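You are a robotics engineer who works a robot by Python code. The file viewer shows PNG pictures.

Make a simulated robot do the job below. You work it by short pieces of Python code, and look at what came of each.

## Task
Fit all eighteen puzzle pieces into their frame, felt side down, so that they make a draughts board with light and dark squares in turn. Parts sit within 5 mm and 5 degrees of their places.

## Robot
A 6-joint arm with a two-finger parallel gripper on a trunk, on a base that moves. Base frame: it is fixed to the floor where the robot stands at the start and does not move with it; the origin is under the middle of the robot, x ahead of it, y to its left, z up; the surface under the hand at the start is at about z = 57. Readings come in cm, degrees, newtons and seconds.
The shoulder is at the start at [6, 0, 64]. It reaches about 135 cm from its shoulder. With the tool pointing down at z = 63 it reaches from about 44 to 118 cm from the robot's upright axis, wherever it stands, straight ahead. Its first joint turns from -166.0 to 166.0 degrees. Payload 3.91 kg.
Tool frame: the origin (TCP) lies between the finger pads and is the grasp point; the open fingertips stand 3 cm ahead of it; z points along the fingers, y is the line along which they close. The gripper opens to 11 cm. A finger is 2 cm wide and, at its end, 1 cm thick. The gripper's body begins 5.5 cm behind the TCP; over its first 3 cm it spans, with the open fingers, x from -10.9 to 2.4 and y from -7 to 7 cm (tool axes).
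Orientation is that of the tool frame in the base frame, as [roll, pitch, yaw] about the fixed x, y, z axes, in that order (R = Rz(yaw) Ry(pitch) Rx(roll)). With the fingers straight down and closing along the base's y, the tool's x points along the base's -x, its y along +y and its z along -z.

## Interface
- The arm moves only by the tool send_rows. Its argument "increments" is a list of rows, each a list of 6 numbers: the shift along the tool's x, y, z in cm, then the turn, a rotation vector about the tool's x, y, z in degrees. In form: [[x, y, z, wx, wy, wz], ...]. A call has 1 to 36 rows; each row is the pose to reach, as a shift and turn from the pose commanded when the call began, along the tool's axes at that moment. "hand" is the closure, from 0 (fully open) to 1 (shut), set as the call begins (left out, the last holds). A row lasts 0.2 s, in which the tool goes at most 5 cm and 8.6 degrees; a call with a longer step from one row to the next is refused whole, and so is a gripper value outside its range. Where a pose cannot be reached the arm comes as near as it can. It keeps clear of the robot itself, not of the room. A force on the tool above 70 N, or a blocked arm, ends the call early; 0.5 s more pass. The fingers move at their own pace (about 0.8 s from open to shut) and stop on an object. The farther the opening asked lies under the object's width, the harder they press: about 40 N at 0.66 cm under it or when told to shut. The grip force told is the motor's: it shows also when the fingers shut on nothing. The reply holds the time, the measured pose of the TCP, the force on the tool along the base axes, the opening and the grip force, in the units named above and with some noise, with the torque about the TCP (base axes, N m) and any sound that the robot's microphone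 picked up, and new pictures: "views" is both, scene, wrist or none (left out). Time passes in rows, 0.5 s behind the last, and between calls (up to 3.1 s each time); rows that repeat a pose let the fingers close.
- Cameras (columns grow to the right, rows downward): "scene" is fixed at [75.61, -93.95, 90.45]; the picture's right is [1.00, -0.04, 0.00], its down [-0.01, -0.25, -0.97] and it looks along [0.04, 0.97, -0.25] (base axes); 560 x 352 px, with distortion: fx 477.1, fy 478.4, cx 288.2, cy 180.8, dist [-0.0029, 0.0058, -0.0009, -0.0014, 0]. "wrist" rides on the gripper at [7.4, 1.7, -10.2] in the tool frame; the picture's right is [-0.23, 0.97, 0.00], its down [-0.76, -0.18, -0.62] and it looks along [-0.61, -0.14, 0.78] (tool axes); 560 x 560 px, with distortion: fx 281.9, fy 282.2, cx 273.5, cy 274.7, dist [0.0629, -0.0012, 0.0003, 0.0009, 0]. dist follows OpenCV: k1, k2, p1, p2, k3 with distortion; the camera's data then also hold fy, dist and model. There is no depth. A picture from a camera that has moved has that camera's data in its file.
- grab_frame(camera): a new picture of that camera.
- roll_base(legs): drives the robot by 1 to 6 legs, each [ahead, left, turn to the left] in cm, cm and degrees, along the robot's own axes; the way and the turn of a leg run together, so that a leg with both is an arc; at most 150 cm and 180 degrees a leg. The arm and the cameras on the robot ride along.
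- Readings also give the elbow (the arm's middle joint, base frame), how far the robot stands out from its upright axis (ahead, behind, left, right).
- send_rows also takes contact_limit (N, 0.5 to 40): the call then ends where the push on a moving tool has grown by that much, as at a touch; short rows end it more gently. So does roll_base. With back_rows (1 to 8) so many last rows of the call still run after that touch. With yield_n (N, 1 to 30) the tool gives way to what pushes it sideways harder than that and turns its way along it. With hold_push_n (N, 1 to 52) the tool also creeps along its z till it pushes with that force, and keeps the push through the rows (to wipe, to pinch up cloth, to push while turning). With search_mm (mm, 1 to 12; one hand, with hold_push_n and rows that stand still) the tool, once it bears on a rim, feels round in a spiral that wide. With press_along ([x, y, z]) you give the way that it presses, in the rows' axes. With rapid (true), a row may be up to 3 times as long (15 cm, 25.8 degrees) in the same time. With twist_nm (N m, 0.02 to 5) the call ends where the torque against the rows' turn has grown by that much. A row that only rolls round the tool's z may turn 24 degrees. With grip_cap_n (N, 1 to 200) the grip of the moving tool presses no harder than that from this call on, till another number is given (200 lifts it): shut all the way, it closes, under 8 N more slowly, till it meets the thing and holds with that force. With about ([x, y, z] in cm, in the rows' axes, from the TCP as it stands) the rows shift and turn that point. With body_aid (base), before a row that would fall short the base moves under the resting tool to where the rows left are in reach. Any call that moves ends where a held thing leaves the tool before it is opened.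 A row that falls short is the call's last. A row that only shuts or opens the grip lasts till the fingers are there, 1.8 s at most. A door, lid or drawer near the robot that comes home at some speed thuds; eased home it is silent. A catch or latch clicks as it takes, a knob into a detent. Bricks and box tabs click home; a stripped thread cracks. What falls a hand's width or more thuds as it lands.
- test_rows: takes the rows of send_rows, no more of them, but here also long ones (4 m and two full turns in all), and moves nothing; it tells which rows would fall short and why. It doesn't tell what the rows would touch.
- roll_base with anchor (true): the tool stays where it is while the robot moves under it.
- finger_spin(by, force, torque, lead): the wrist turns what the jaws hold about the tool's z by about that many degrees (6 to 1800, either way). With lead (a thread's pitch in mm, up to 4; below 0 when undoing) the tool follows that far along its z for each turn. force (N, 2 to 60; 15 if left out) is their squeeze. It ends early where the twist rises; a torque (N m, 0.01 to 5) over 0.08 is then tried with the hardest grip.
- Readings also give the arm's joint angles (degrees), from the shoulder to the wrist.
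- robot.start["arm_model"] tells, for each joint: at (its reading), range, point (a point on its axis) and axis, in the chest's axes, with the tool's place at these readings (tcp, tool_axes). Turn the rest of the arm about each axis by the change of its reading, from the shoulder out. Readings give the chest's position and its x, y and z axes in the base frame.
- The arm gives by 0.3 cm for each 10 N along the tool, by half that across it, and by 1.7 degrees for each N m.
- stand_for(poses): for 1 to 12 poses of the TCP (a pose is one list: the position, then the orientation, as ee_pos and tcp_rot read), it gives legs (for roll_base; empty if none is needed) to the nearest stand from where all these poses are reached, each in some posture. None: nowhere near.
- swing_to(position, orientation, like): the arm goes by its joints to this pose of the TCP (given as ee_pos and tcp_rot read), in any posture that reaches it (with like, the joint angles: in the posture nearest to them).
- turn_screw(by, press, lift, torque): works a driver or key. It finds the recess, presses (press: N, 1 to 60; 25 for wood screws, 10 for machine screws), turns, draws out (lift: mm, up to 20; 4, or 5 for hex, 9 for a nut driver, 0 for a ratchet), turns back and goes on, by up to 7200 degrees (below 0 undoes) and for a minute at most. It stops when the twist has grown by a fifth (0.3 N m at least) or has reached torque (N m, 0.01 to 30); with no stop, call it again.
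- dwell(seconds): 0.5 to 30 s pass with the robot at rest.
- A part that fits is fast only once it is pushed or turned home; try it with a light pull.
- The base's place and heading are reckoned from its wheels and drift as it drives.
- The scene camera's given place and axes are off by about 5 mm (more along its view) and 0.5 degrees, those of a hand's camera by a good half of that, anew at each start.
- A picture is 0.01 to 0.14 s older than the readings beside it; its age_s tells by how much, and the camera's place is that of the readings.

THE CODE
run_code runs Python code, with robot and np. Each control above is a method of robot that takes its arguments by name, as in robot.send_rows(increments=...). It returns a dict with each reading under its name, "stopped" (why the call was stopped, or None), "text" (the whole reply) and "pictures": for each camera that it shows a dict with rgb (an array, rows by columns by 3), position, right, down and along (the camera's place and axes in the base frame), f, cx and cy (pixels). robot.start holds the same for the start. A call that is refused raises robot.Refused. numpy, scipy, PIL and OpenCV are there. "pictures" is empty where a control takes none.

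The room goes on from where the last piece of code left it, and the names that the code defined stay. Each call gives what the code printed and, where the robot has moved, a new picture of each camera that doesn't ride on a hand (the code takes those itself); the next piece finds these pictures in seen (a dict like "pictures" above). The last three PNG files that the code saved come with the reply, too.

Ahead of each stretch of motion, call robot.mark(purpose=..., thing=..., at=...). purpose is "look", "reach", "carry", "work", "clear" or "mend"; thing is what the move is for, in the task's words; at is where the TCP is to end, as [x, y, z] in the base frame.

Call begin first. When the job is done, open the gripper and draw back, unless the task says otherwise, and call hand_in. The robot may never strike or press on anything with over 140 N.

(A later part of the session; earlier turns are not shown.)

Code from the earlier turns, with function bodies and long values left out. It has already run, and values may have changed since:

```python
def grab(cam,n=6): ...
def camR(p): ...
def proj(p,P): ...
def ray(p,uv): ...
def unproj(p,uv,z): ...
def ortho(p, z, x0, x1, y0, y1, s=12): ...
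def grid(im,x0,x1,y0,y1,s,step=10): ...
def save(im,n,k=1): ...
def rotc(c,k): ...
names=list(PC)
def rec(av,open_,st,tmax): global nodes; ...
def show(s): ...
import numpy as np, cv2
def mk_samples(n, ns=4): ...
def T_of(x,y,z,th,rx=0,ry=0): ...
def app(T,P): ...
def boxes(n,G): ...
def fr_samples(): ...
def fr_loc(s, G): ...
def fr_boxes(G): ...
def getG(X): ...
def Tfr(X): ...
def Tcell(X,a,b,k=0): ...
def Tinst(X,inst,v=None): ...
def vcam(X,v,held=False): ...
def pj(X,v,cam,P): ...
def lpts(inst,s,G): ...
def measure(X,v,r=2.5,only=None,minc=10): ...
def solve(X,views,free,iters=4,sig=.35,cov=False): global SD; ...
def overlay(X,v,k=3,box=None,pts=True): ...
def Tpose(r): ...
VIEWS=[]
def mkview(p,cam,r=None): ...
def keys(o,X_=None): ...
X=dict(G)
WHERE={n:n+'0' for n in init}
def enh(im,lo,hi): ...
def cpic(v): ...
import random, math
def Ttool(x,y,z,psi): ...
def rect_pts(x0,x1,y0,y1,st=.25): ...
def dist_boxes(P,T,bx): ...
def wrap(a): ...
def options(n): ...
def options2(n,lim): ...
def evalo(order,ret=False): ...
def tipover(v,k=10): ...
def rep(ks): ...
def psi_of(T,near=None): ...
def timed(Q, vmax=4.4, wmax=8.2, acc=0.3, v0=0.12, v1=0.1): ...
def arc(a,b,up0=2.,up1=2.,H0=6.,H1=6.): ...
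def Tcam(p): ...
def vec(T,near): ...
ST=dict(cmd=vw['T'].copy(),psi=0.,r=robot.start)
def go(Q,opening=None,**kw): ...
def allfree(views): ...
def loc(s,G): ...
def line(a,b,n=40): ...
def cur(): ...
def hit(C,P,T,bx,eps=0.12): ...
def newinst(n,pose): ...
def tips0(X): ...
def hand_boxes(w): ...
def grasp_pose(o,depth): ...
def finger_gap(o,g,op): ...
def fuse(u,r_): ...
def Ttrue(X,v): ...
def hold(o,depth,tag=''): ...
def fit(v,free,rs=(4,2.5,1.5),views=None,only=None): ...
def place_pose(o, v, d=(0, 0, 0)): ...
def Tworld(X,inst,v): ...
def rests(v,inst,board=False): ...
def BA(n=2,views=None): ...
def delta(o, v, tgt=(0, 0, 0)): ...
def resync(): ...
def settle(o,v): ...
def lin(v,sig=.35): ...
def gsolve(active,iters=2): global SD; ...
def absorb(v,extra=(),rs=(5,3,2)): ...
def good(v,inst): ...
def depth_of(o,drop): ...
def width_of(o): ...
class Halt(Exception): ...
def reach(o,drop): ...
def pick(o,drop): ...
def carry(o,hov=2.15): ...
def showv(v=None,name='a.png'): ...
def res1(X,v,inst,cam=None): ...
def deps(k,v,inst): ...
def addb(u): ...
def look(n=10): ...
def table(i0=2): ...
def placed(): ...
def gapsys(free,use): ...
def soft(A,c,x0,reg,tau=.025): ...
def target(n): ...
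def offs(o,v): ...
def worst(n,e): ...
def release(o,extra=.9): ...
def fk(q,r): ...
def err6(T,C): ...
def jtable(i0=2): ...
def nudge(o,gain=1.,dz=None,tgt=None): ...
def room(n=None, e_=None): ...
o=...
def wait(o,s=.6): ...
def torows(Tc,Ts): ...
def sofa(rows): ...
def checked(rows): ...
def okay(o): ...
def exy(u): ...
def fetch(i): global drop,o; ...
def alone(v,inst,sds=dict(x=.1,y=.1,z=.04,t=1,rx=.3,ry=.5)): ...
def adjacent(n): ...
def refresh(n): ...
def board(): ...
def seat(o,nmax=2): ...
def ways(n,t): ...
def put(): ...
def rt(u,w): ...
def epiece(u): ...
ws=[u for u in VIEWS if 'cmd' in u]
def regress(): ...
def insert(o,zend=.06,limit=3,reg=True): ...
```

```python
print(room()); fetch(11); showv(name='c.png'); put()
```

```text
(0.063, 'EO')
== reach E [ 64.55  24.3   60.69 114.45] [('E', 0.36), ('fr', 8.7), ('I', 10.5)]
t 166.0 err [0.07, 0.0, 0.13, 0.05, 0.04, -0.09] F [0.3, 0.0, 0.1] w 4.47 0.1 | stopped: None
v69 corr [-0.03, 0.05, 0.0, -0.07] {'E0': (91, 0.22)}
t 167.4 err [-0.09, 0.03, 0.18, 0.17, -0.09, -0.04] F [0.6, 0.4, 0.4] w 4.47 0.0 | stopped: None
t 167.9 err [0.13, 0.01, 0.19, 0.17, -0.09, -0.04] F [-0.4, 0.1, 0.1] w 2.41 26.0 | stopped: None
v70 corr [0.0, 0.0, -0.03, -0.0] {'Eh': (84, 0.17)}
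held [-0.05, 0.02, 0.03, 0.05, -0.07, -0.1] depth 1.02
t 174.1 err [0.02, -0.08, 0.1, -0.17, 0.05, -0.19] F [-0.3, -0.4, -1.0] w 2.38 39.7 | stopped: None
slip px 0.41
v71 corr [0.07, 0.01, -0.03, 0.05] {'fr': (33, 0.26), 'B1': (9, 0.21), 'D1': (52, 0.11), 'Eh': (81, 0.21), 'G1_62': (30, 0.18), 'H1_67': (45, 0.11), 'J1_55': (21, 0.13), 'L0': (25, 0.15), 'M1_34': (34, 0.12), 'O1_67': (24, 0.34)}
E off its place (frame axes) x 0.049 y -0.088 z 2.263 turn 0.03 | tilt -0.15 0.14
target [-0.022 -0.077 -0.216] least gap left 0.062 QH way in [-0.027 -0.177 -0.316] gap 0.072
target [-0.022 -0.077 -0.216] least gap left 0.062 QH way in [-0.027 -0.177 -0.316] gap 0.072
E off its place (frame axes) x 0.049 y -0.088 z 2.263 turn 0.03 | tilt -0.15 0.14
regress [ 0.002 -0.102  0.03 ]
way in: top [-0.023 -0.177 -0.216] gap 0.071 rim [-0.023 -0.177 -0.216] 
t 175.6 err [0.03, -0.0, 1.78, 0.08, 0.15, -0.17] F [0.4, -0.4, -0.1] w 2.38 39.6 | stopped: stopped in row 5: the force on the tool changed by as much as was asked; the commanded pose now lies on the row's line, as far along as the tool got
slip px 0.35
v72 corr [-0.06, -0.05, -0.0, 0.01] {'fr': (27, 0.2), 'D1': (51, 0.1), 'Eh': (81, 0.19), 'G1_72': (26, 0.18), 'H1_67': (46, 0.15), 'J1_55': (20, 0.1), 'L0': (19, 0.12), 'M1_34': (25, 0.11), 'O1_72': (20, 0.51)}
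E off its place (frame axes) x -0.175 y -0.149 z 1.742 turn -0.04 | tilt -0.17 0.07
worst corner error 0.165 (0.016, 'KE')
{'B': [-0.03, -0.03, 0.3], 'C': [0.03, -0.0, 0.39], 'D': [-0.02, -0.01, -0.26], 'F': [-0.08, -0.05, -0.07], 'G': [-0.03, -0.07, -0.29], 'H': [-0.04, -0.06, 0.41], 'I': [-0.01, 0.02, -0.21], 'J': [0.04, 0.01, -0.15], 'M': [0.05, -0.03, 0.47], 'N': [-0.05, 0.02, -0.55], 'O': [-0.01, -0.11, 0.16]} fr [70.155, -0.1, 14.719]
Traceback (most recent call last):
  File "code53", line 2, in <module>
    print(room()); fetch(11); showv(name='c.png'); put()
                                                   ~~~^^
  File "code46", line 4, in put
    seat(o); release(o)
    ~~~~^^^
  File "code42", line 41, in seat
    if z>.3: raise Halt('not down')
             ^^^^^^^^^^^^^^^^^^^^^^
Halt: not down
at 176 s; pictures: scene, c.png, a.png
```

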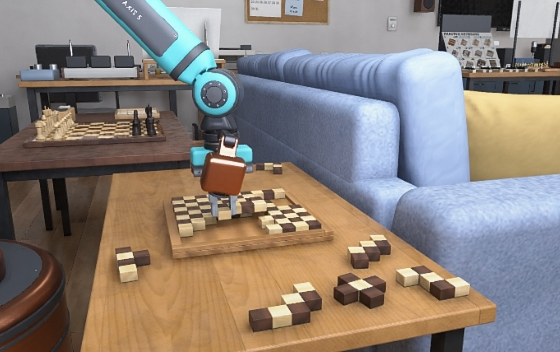

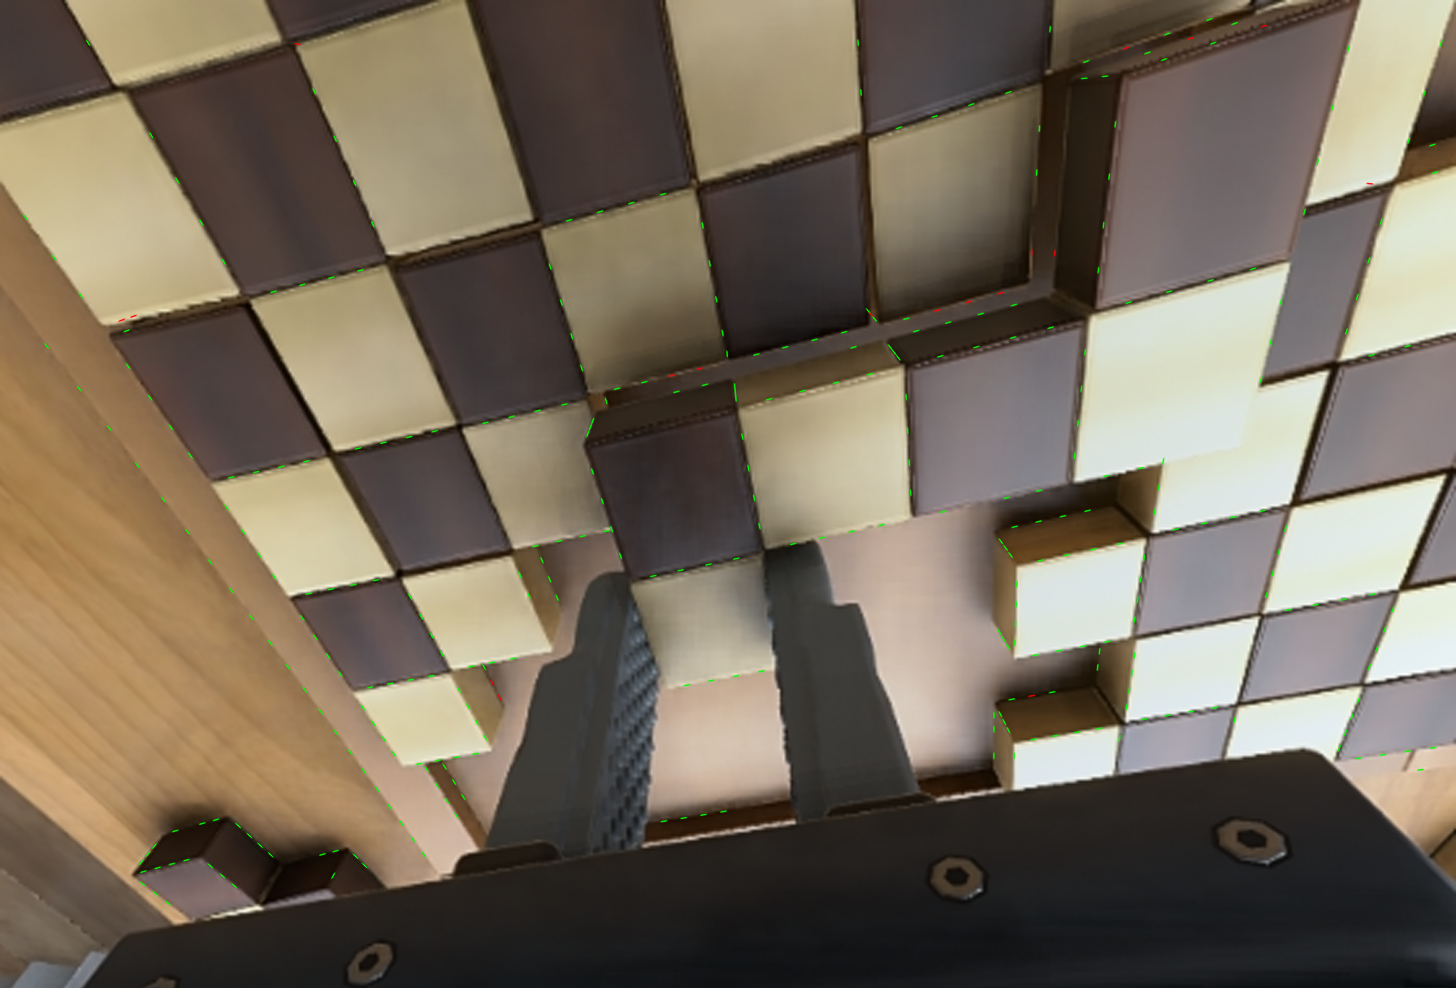

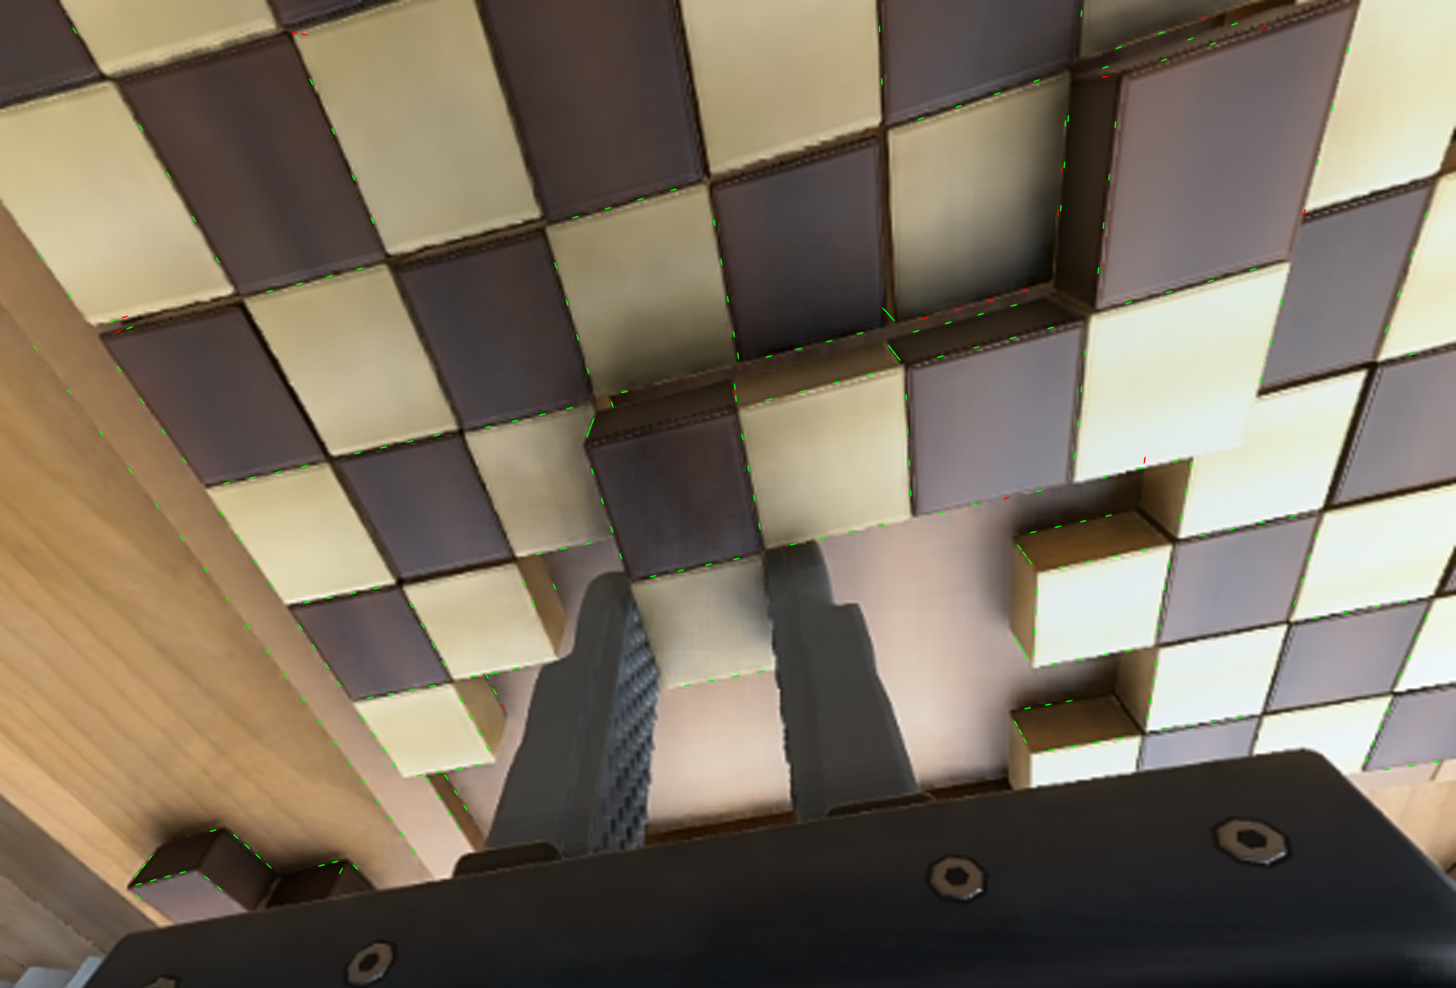

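```python
def regress():
    u=ST['v']; ws=[w for w in VIEWS if 'cmd' in w]
    E1=[epiece(b_) for a,b_ in zip(ws[:-1],ws[1:]) if np.hypot(*(b_['cmd'][:2,3]-a['cmd'][:2,3]))<1 and b_['cmd'][2,3]<a['cmd'][2,3]+1][-12:]
    m1=np.mean(E1,0); e0=epiece(u); e1=m1+np.array([.12,.2])*(e0-m1); print('arm error now',e0.round(2),'mean',m1.round(2),'sd',np.std(E1,0).round(2))
    c=u['cmd'][:3,3]; az=math.atan2(c[1],c[0]-6); w=np.array([[math.cos(az),-math.sin(az)],[math.sin(az),math.cos(az)]])@(e0-e1)
    return np.r_[w,.6*(Ttrue(X,u)[2,3]-u['cmd'][2,3]-.06)]
robot.mark(purpose='mend',thing='puzzle piece E',at=place_pose(o,ST['v'])[:3].round(1).tolist())
put()
```

```text
target [-0.023 -0.078 -0.188] least gap left 0.061 QH way in [-0.031 -0.178 -0.288] gap 0.082
E off its place (frame axes) x -0.175 y -0.149 z 1.742 turn -0.04 | tilt -0.17 0.07
arm error now [-0.08  0.02] mean [0.01 0.07] sd [0.06 0.05]
regress [-0.086 -0.034 -0.048]
way in: top [-0.026 -0.178 -0.188] gap 0.083 rim [-0.026 -0.178 -0.188] 
t 178.1 err [-0.18, -0.2, -0.13, -0.17, 0.1, 0.02] F [1.1, 0.4, 1.0] w 2.38 39.1 | stopped: stopped in row 9: the force on the tool changed by as much as was asked; the commanded pose now lies on the row's line, as far along as the tool got
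slip px 0.3
v73 corr [0.12, 0.03, 0.08, -0.0] {'fr': (17, 0.06), 'D1': (46, 0.11), 'Eh': (39, 0.14), 'G1_73': (21, 0.07), 'H1_67': (43, 0.13), 'J1_55': (18, 0.08)}
E off its place (frame axes) x -0.131 y -0.277 z 0.005 turn -0.55 | tilt -0.07 0.04
worst corner error 0.232 (-0.011, 'PE')
E off its place (frame axes) x -0.131 y -0.277 z 0.005 turn -0.55 | tilt -0.07 0.04
t 178.9 err [-0.08, -0.08, 0.13, -0.04, 0.12, -0.07] F [-0.3, -0.5, -1.1] w 2.38 39.7 | stopped: None
slip px 0.36
v74 corr [0.09, 0.0, 0.02, -0.01] {'fr': (19, 0.11), 'D1': (47, 0.11), 'Eh': (37, 0.13), 'G1_73': (21, 0.09), 'H1_67': (42, 0.13), 'J1_55': (17, 0.17), 'M1_34': (10, 0.13)}
E off its place (frame axes) x 0.082 y -0.021 z 0.058 turn -0.04 | tilt -0.04 0.06
worst corner error 0.115
(0.034, 'EP')
E off its place (frame axes) x 0.082 y -0.021 z 0.058 turn -0.04 | tilt -0.04 0.06
t 179.4 err [-0.02, -0.02, 0.1, 0.11, 0.12, -0.07] F [0.9, -0.9, 0.1] w 2.38 39.0 | stopped: None
slip px 0.26
v75 corr [0.07, 0.0, 0.01, -0.01] {'fr': (19, 0.07), 'D1': (46, 0.1), 'Eh': (40, 0.16), 'G1_73': (21, 0.08), 'H1_67': (44, 0.14), 'J1_55': (18, 0.11), 'L0': (11, 0.22), 'M1_34': (12, 0.25)}
E off its place (frame axes) x 0.026 y -0.025 z 0.019 turn -0.04 | tilt -0.05 0.06
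worst corner error 0.066
(0.066, 'EP')
t 181.1 err [0.15, -0.16, 0.15, 0.11, 0.12, -0.07] F [-0.2, 0.2, -0.4] w 3.43 0.0 | stopped: None
v76 corr [-0.05, -0.03, -0.02, -0.02] {'fr': (43, 0.2), 'B1_73': (11, 0.49), 'D1': (43, 0.12), 'E1': (49, 0.12), 'G1_73': (21, 0.09), 'H1_67': (48, 0.11), 'J1_55': (23, 0.1), 'L0': (36, 0.1), 'M1_34': (36, 0.1), 'O1_73': (10, 0.1)}
E held at [ 0.025 -0.024 -0.042] lies at [-0.018 -0.027 -0.02 ]
{'B': [-0.02, -0.02, 0.26], 'C': [0.03, -0.0, 0.39], 'D': [-0.03, -0.01, -0.32], 'E': [-0.02, -0.03, -0.02], 'F': [-0.08, -0.04, -0.06], 'G': [-0.04, -0.07, -0.39], 'H': [-0.04, -0.06, 0.41], 'I': [-0.01, 0.02, -0.21], 'J': [0.03, 0.01, -0.12], 'M': [0.04, -0.03, 0.47], 'N': [-0.06, 0.02, -0.55], 'O': [-0.0, -0.1, 0.13]} fr [70.15, -0.101, 14.71]
at 181 s; pictures: scene, a.png
```

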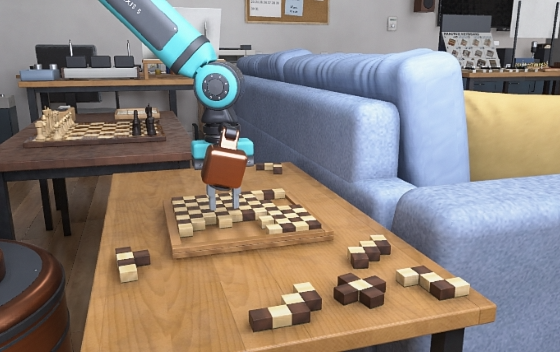

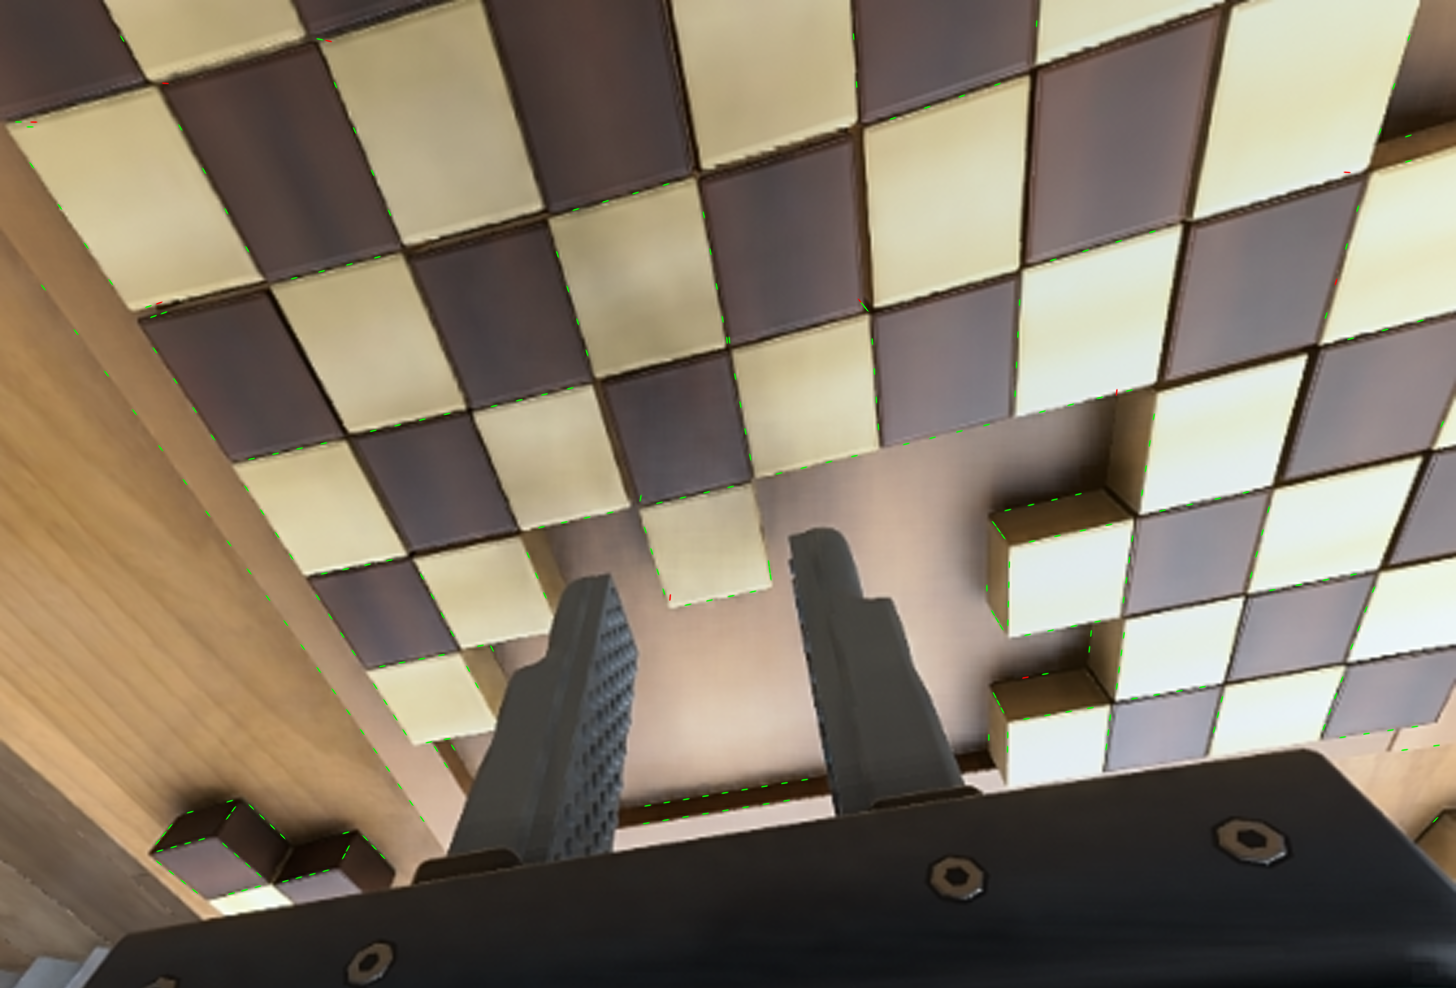

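```python
def regress():
    u=ST['v']; ws=[w for w in VIEWS if 'cmd' in w]; seg=[]
    for w in ws[::-1]:
        seg.append(w)
        if w['r']['stopped'] or len(seg)>=12: break
    e0=epiece(u); m1=np.mean([epiece(w) for w in seg],0); k=np.array([.2,.25]) if len(seg)>2 else np.ones(2)
    e1=m1+k*(e0-m1); print('arm error now',e0.round(2),'mean',m1.round(2),'of',len(seg))
    c=u['cmd'][:3,3]; az=math.atan2(c[1],c[0]-6); w=np.array([[math.cos(az),-math.sin(az)],[math.sin(az),math.cos(az)]])@(e0-e1)
    ez=[Ttrue(X,q)[2,3]-q['cmd'][2,3] for q in seg]
    return np.r_[w,.6*(ez[0]-np.mean(ez))-.05]
print([(u['id'],epiece(u).round(2).tolist(),bool(u['r']['stopped'])) for u in VIEWS[60:]])
print(room()); fetch(12); regress()
```

```text
[('v60', [-0.19, 0.14], False), ('v61', [-0.03, 0.06], True), ('v62', [0.02, 0.05], False), ('v63', [-0.04, 0.07], False), ('v64', [0.05, 0.01], False), ('v65', [0.02, 0.16], False), ('v66', [0.01, 0.01], False), ('v67', [0.02, 0.08], True), ('v68', [0.01, -0.0], False), ('v69', [0.08, 0.06], False), ('v70', [0.14, -0.04], False), ('v71', [0.06, -0.06], False), ('v72', [-0.1, 0.02], True), ('v73', [-0.07, -0.14], True), ('v74', [0.02, -0.06], False), ('v75', [0.06, -0.0], False), ('v76', [0.07, -0.16], False)]
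(0.056, 'QH')
== reach A [ 78.89  45.13  60.96 -89.6 ] [('A', 0.36), ('fr', 26.22), ('N', 28.54)]
t 184.8 err [0.05, 0.01, 0.04, 0.3, 0.1, 0.3] F [0.2, -0.4, -0.2] w 4.49 0.1 | stopped: None
v77 corr [-0.01, -0.03, 0.03, 0.0] {'A0': (71, 0.17)}
t 186.3 err [-0.01, 0.01, 0.22, 0.25, -0.0, 0.3] F [0.1, -0.5, -0.2] w 4.49 0.0 | stopped: None
t 187.3 err [-0.04, -0.01, 0.18, -0.25, -0.2, -0.1] F [0.5, -0.1, 0.7] w 2.43 39.2 | stopped: None
v78 corr [0.0, 0.0, -0.03, -0.0] {'Ah': (58, 0.18)}
held [-0.07, 0.01, 0.09, -0.09, 0.06, 0.2] depth 0.69
t 190.3 err [0.01, 0.07, 0.28, -0.12, 0.12, 0.34] F [0.5, 0.3, -0.6] w 2.43 38.9 | stopped: None
slip px 0.26
v79 corr [-0.02, -0.13, 0.0, -0.04] {'fr': (59, 0.68), 'Ah': (60, 0.16), 'B1_73': (9, 0.14), 'G1_73': (21, 0.1), 'I1_62': (22, 0.22), 'J1_55': (10, 0.08), 'N1': (40, 0.33), 'O1_73': (18, 0.12)}
A off its place (frame axes) x -0.082 y -0.012 z 2.430 turn -0.19 | tilt -0.37 0.42
target [-0.008 -0.018 -0.005] least gap left 0.055 QH way in [-0.059 -0.118 -0.105] gap 0.117
arm error now [-0.08 -0.03] mean [-0.01 -0.05] of 7
at 190 s; pictures: scene, a.png
```

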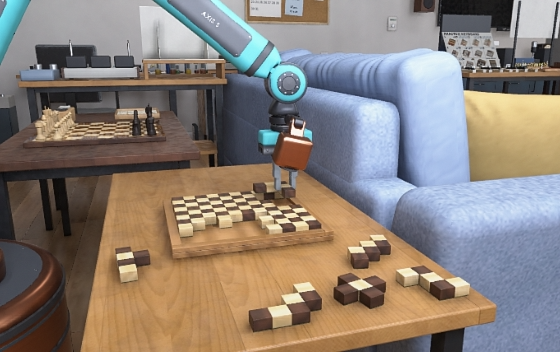

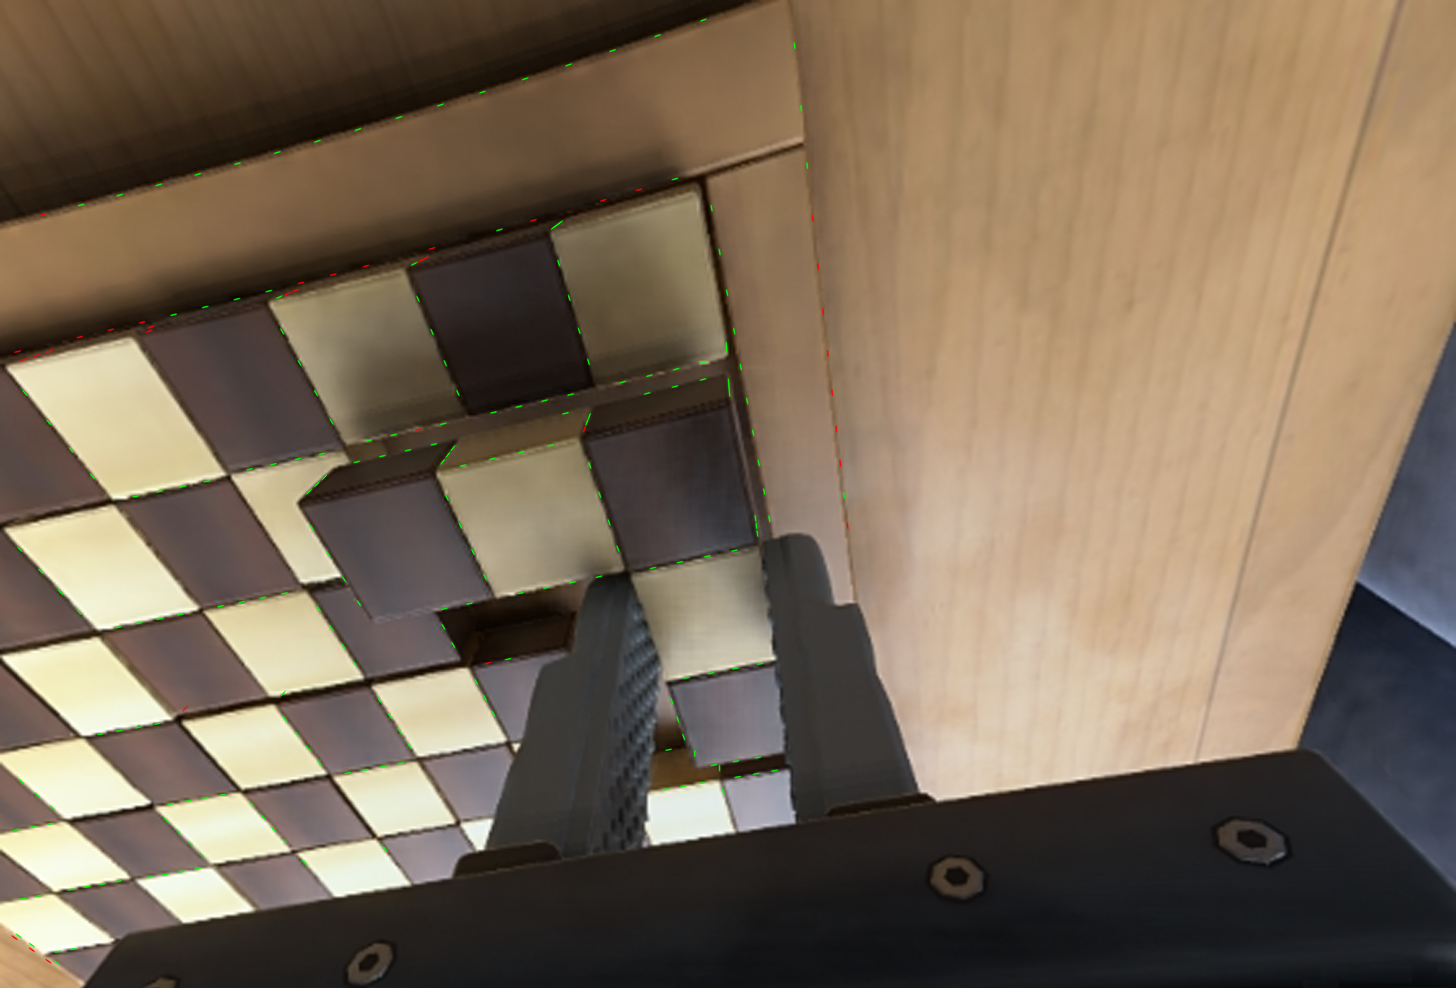

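```python
def target(n):
    free=[m for m in names if m not in placed()]; A,c,tag=gapsys(free,set(names)|{'#'})
    fixed=np.array([n in t and t.replace(n,'',1) not in free for t in tag])
    x=soft(A,c+.055*fixed,np.zeros(3*len(free)),2.); gp=A@x+c; t=x[3*free.index(n):3*free.index(n)+3]
    g2=np.where(fixed,9,gp)
    print('target',t.round(3),'least gap left %.3f %s'%(g2.min(),tag[g2.argmin()]),'to placed %.3f'%gp[fixed].min())
    return t,t
def ways(n,t):
    A1,c1,tag=gapsys([n],set(placed())|{'#',n})
    rim=np.array([x[1]=='r' for x in tag]); A2=A1.copy(); A2[:,2]=0; c2=c1+A1[:,2]*t[2]
    def opt(A,c):
        x=soft(A,c,t,1.,.035); x[2]=t[2]; return t+np.clip(x-t,-.15,.15)
    t2=opt(A2,c2+.02*~rim); t1=opt(A2[~rim],c2[~rim]) if (~rim).any() else t2
    print('way in: top',t1.round(3),('gap %.3f'%(A1@t1+c1)[~rim].min()) if (~rim).any() else '','rim',t2.round(3),('gap %.3f'%(A1@t2+c1)[rim].min()) if rim.any() else '')
    return t1,(t2 if rim.any() else (t1+t)/2),(~rim).any(),rim.any()
def okay(o):
    n=o['n']; e_,z=offs(o,ST['v']); rm=room(n,e_)[0]; best=room(n,ST['tgt'])[0]
    return rm>=min(.075,best-.015)
put(); print(room())
```

```text
target [ 0.024  0.017 -0.028] least gap left 0.055 QH to placed 0.058
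A off its place (frame axes) x -0.082 y -0.012 z 2.430 turn -0.19 | tilt -0.37 0.42
arm error now [-0.08 -0.03] mean [-0.01 -0.05] of 7
regress [-0.062  0.007  0.022]
way in: top [ 0.056 -0.122 -0.028] gap 0.197 rim [-0.062 -0.106 -0.028] gap 0.171
t 192.8 err [-0.07, 0.04, 0.32, 0.12, 0.03, -0.1] F [-0.2, -1.1, -1.0] w 2.43 38.8 | stopped: None
slip px 0.2
v80 corr [0.02, -0.01, -0.1, -0.03] {'fr': (49, 0.69), 'Ah': (33, 0.11), 'G1_73': (14, 0.12), 'I1_62': (18, 0.2), 'N1_80': (34, 0.25), 'O1_73': (20, 0.09)}
A off its place (frame axes) x 0.018 y 0.097 z 0.018 turn 0.28 | tilt 0.06 0.23
worst corner error 0.095 (0.121, 'RA')
t 194.7 err [0.0, 0.03, 0.03, 0.12, 0.03, -0.1] F [0.6, 0.1, 0.3] w 3.41 0.1 | stopped: None
v81 corr [-0.02, -0.04, -0.03, -0.03] {'fr': (74, 0.48), 'A1': (41, 0.1), 'B1_73': (22, 0.2), 'D1': (9, 0.11), 'G1_73': (21, 0.14), 'I1_62': (23, 0.12), 'J1_55': (10, 0.08), 'N1_80': (26, 0.18), 'O1_73': (16, 0.16)}
A held at [0.017 0.093 0.28 ] lies at [0.025 0.114 0.282]
{'A': [0.02, 0.11, 0.28], 'B': [-0.01, -0.03, 0.23], 'C': [0.04, -0.01, 0.35], 'D': [-0.03, -0.01, -0.33], 'E': [-0.02, -0.03, -0.04], 'F': [-0.08, -0.04, -0.07], 'G': [-0.04, -0.07, -0.41], 'H': [-0.05, -0.06, 0.4], 'I': [0.0, 0.01, -0.23], 'J': [0.03, 0.01, -0.14], 'M': [0.04, -0.03, 0.46], 'N': [-0.06, 0.02, -0.42], 'O': [-0.0, -0.11, 0.1]} fr [70.152, -0.096, 14.729]
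(0.054, 'QH')
at 195 s; pictures: scene, a.png
```

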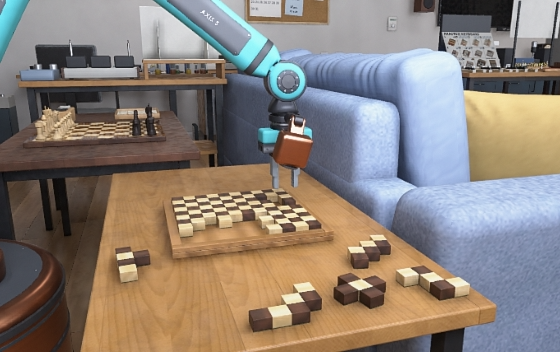

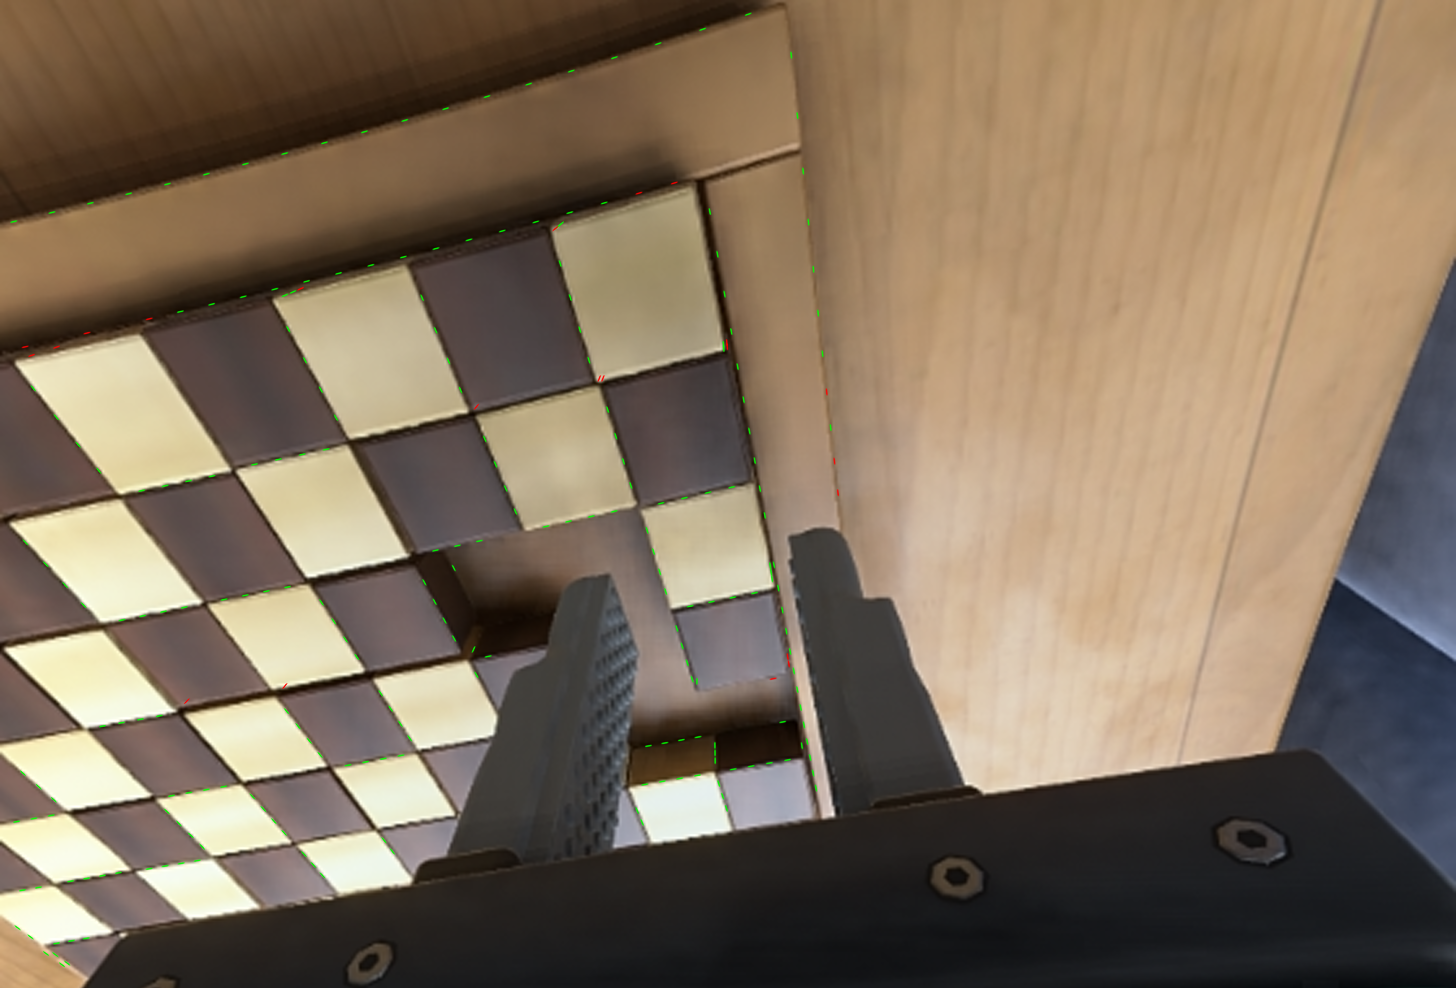

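```python
fetch(13); showv(name='c.png'); put(); print(room())
```

```text
== reach K [ 94.69 -16.32  60.96 -87.77] [('K', 0.36), ('fr', 5.2), ('M', 7.38)]
t 198.0 err [0.2, -0.12, -0.07, 0.37, 0.08, 0.4] F [-0.7, -0.7, 0.4] w 7.09 0.0 | stopped: None
v82 corr [-0.02, 0.05, -0.03, -0.01] {'fr': (10, 0.3), 'K0': (91, 0.12)}
t 199.4 err [0.12, -0.01, 0.0, 0.29, 0.11, -0.2] F [-0.2, 0.9, 1.1] w 7.09 0.0 | stopped: None
t 200.0 err [0.09, 0.02, 0.0, 0.29, 0.21, -0.19] F [-0.8, 0.7, -0.7] w 5.06 26.2 | stopped: None
v83 corr [-0.04, -0.01, 0.04, 0.01] {'Kh': (69, 0.15)}
held [-0.03, 0.03, 0.13, 0.05, 0.14, -0.08] depth 0.65
t 206.0 err [0.02, 0.03, 0.06, -0.18, 0.32, -0.02] F [-0.4, -0.1, -1.1] w 5.05 39.3 | stopped: None
slip px 0.23
v84 corr [0.0, -0.01, 0.05, -0.1] {'fr': (76, 0.13), 'B1_73': (24, 0.14), 'D1': (16, 0.1), 'E1': (14, 0.4), 'H1_67': (48, 0.23), 'Kh': (60, 0.16), 'L0': (33, 0.15), 'M1_34': (25, 0.41)}
K off its place (frame axes) x 0.068 y 0.025 z 2.276 turn -0.26 | tilt -0.24 -0.42
target [-0.053  0.006 -0.058] least gap left 0.055 QH to placed 0.046
target [-0.053  0.006 -0.058] least gap left 0.055 QH to placed 0.046
K off its place (frame axes) x 0.068 y 0.025 z 2.276 turn -0.26 | tilt -0.24 -0.42
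arm error now [0.03 0.06] mean [ 0.   -0.02] of 12
regress [ 0.035  0.052 -0.044]
way in: top [-0.022 -0.144 -0.058] gap 0.106 rim [ 0.013 -0.027 -0.058] gap 0.085
t 208.4 err [0.08, 0.08, 0.11, 0.22, 0.29, 0.08] F [0.5, 0.6, 1.3] w 5.05 39.2 | stopped: None
slip px 0.17
v85 corr [-0.01, -0.04, 0.05, -0.05] {'fr': (70, 0.16), 'B1_73': (11, 0.23), 'H1_67': (43, 0.38), 'Kh': (45, 0.14), 'L0': (29, 0.33), 'M1_34': (14, 0.66)}
K off its place (frame axes) x 0.011 y 0.064 z 0.082 turn 0.36 | tilt -0.15 -0.39
worst corner error 0.101 (0.067, 'KL')
K off its place (frame axes) x 0.011 y 0.064 z 0.082 turn 0.36 | tilt -0.15 -0.39
t 209.0 err [0.09, 0.11, 0.11, 0.13, 0.19, 0.05] F [-0.5, -0.5, -0.4] w 5.05 39.0 | stopped: None
slip px 0.11
v86 corr [-0.05, -0.05, 0.04, -0.01] {'fr': (69, 0.17), 'H1_67': (43, 0.28), 'Kh': (45, 0.13), 'L0': (30, 0.34), 'M1_34': (14, 0.72)}
K off its place (frame axes) x -0.063 y 0.010 z 0.052 turn -0.13 | tilt -0.12 -0.31
worst corner error 0.017
(0.116, 'LK')
t 210.7 err [-0.04, -0.0, 0.11, 0.13, 0.19, 0.05] F [-0.1, -0.7, -0.4] w 6.03 0.1 | stopped: None
v87 corr [0.08, 0.0, -0.01, -0.07] {'fr': (85, 0.11), 'B1_73': (26, 0.16), 'D1_85': (20, 0.11), 'E1_85': (11, 0.5), 'H1_67': (49, 0.19), 'K1': (55, 0.11), 'L0': (41, 0.22), 'M1_34': (27, 0.26)}
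K held at [-0.065  0.005 -0.133] lies at [-0.059  0.014 -0.16 ]
{'A': [0.03, 0.11, 0.28], 'B': [-0.01, -0.04, 0.18], 'C': [0.04, -0.01, 0.34], 'D': [-0.03, 0.0, -0.31], 'E': [-0.02, -0.03, -0.03], 'F': [-0.08, -0.04, -0.07], 'G': [-0.04, -0.07, -0.42], 'H': [-0.05, -0.06, 0.37], 'I': [0.0, 0.01, -0.24], 'J': [0.03, 0.01, -0.16], 'K': [-0.06, 0.01, -0.16], 'M': [0.04, -0.03, 0.43], 'N': [-0.05, 0.02, -0.43], 'O': [-0.0, -0.11, 0.09]} fr [70.153, -0.095, 14.734]
(0.057, 'QH')
at 211 s; pictures: scene, c.png, a.png
```

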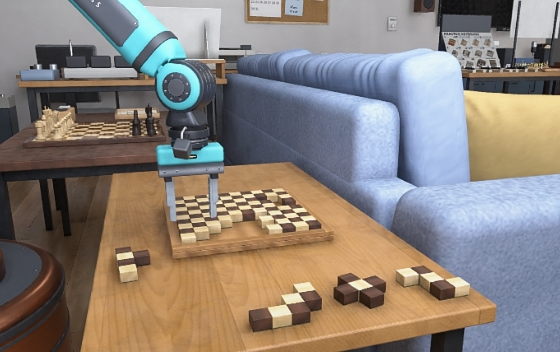

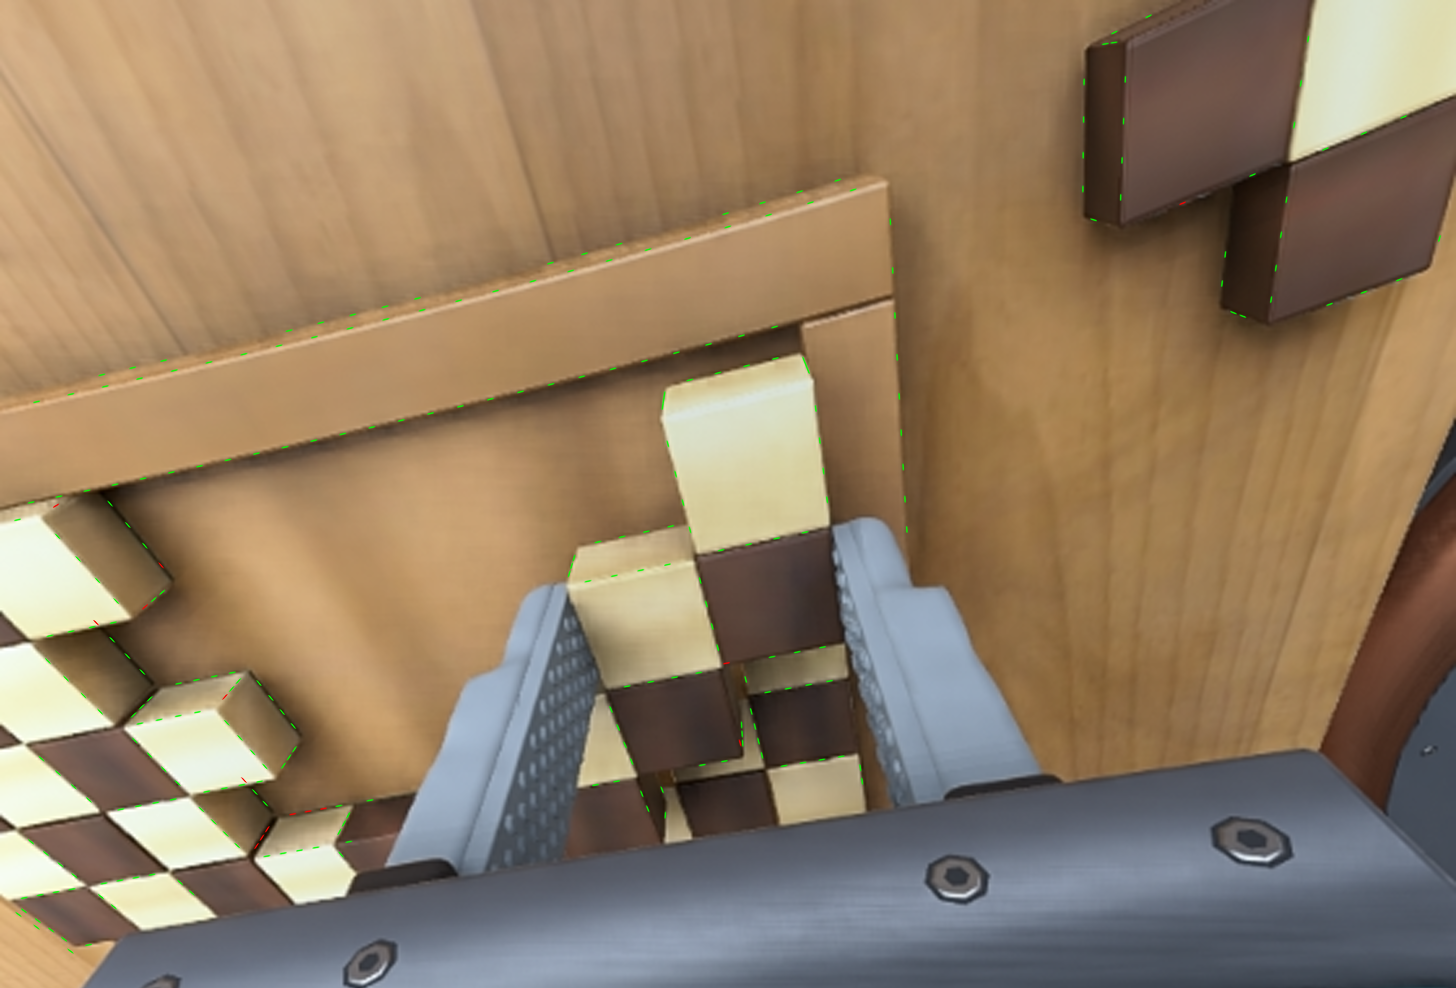

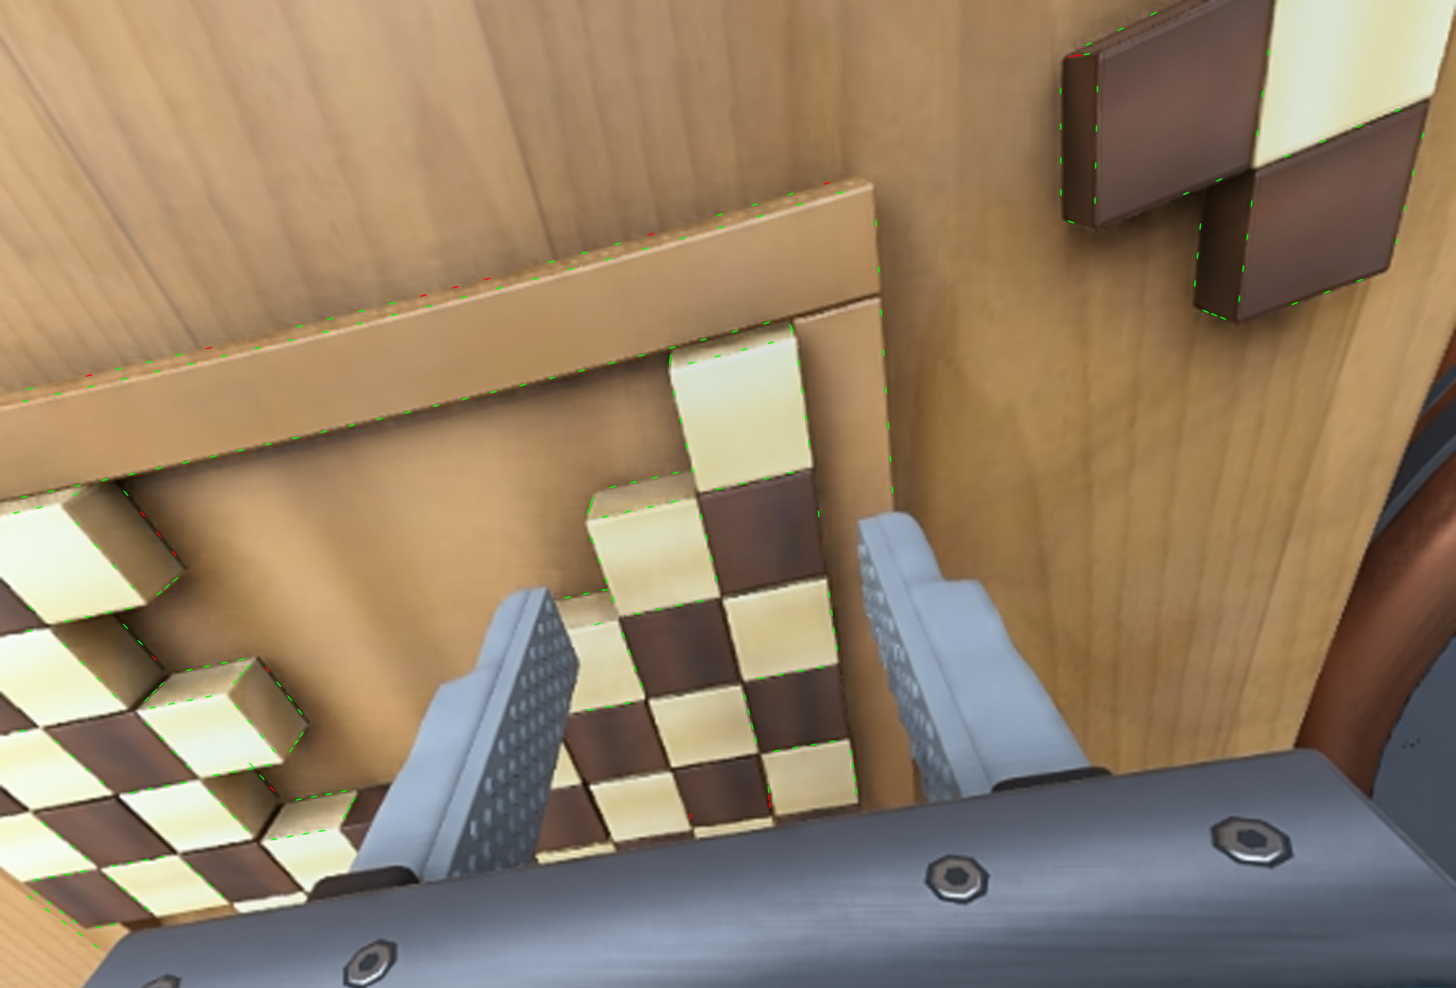

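```python
def depth_of(o,drop): return .64 if drop else (.78 if 'rim' in o['nb'] else 1.05)
fetch(14)
```

```text
== reach R [100.34 -29.78  61.1  106.83] [('R', 0.36), ('Q', 3.93), ('P', 14.76)]
t 213.9 err [0.15, 0.34, 0.07, -0.23, 0.07, 0.12] F [-0.6, -0.6, 0.4] w 4.52 0.1 | stopped: None
v88 corr [-0.05, -0.08, 0.05, 0.03] {'Q0': (83, 0.16), 'R0': (67, 0.09)}
t 215.2 err [0.03, -0.07, 0.13, -0.08, 0.22, -0.04] F [0.7, 0.0, 0.5] w 4.52 0.0 | stopped: None
t 215.9 err [-0.06, 0.13, 0.02, -0.08, 0.29, 0.09] F [-0.4, 0.1, -0.7] w 2.42 23.6 | stopped: None
v89 corr [0.04, 0.03, 0.03, -0.01] {'Q0': (71, 0.15), 'Rh': (59, 0.11)}
held [0.04, 0.02, -0.08, -0.13, -0.03, 0.27] depth 0.72
t 219.8 err [-0.19, 0.31, 0.15, -0.01, 0.0, 0.0] F [0.3, -0.1, -0.8] w 2.37 39.5 | stopped: None
slip px 0.12
v90 corr [-0.04, -0.0, -0.02, -0.02] {'fr': (13, 0.13), 'B1_73': (39, 0.19), 'C1_62': (27, 0.09), 'E1_85': (17, 0.13), 'G1_85': (11, 0.59), 'I1_62': (19, 0.16), 'O1_73': (26, 0.15), 'Rh': (52, 0.1)}
R off its place (frame axes) x -0.123 y 0.356 z 2.269 turn 0.06 | tilt 0.01 -0.11
target [ 0.006  0.008 -0.015] least gap left 0.057 QH to placed 0.104
at 220 s; pictures: scene, a.png
```

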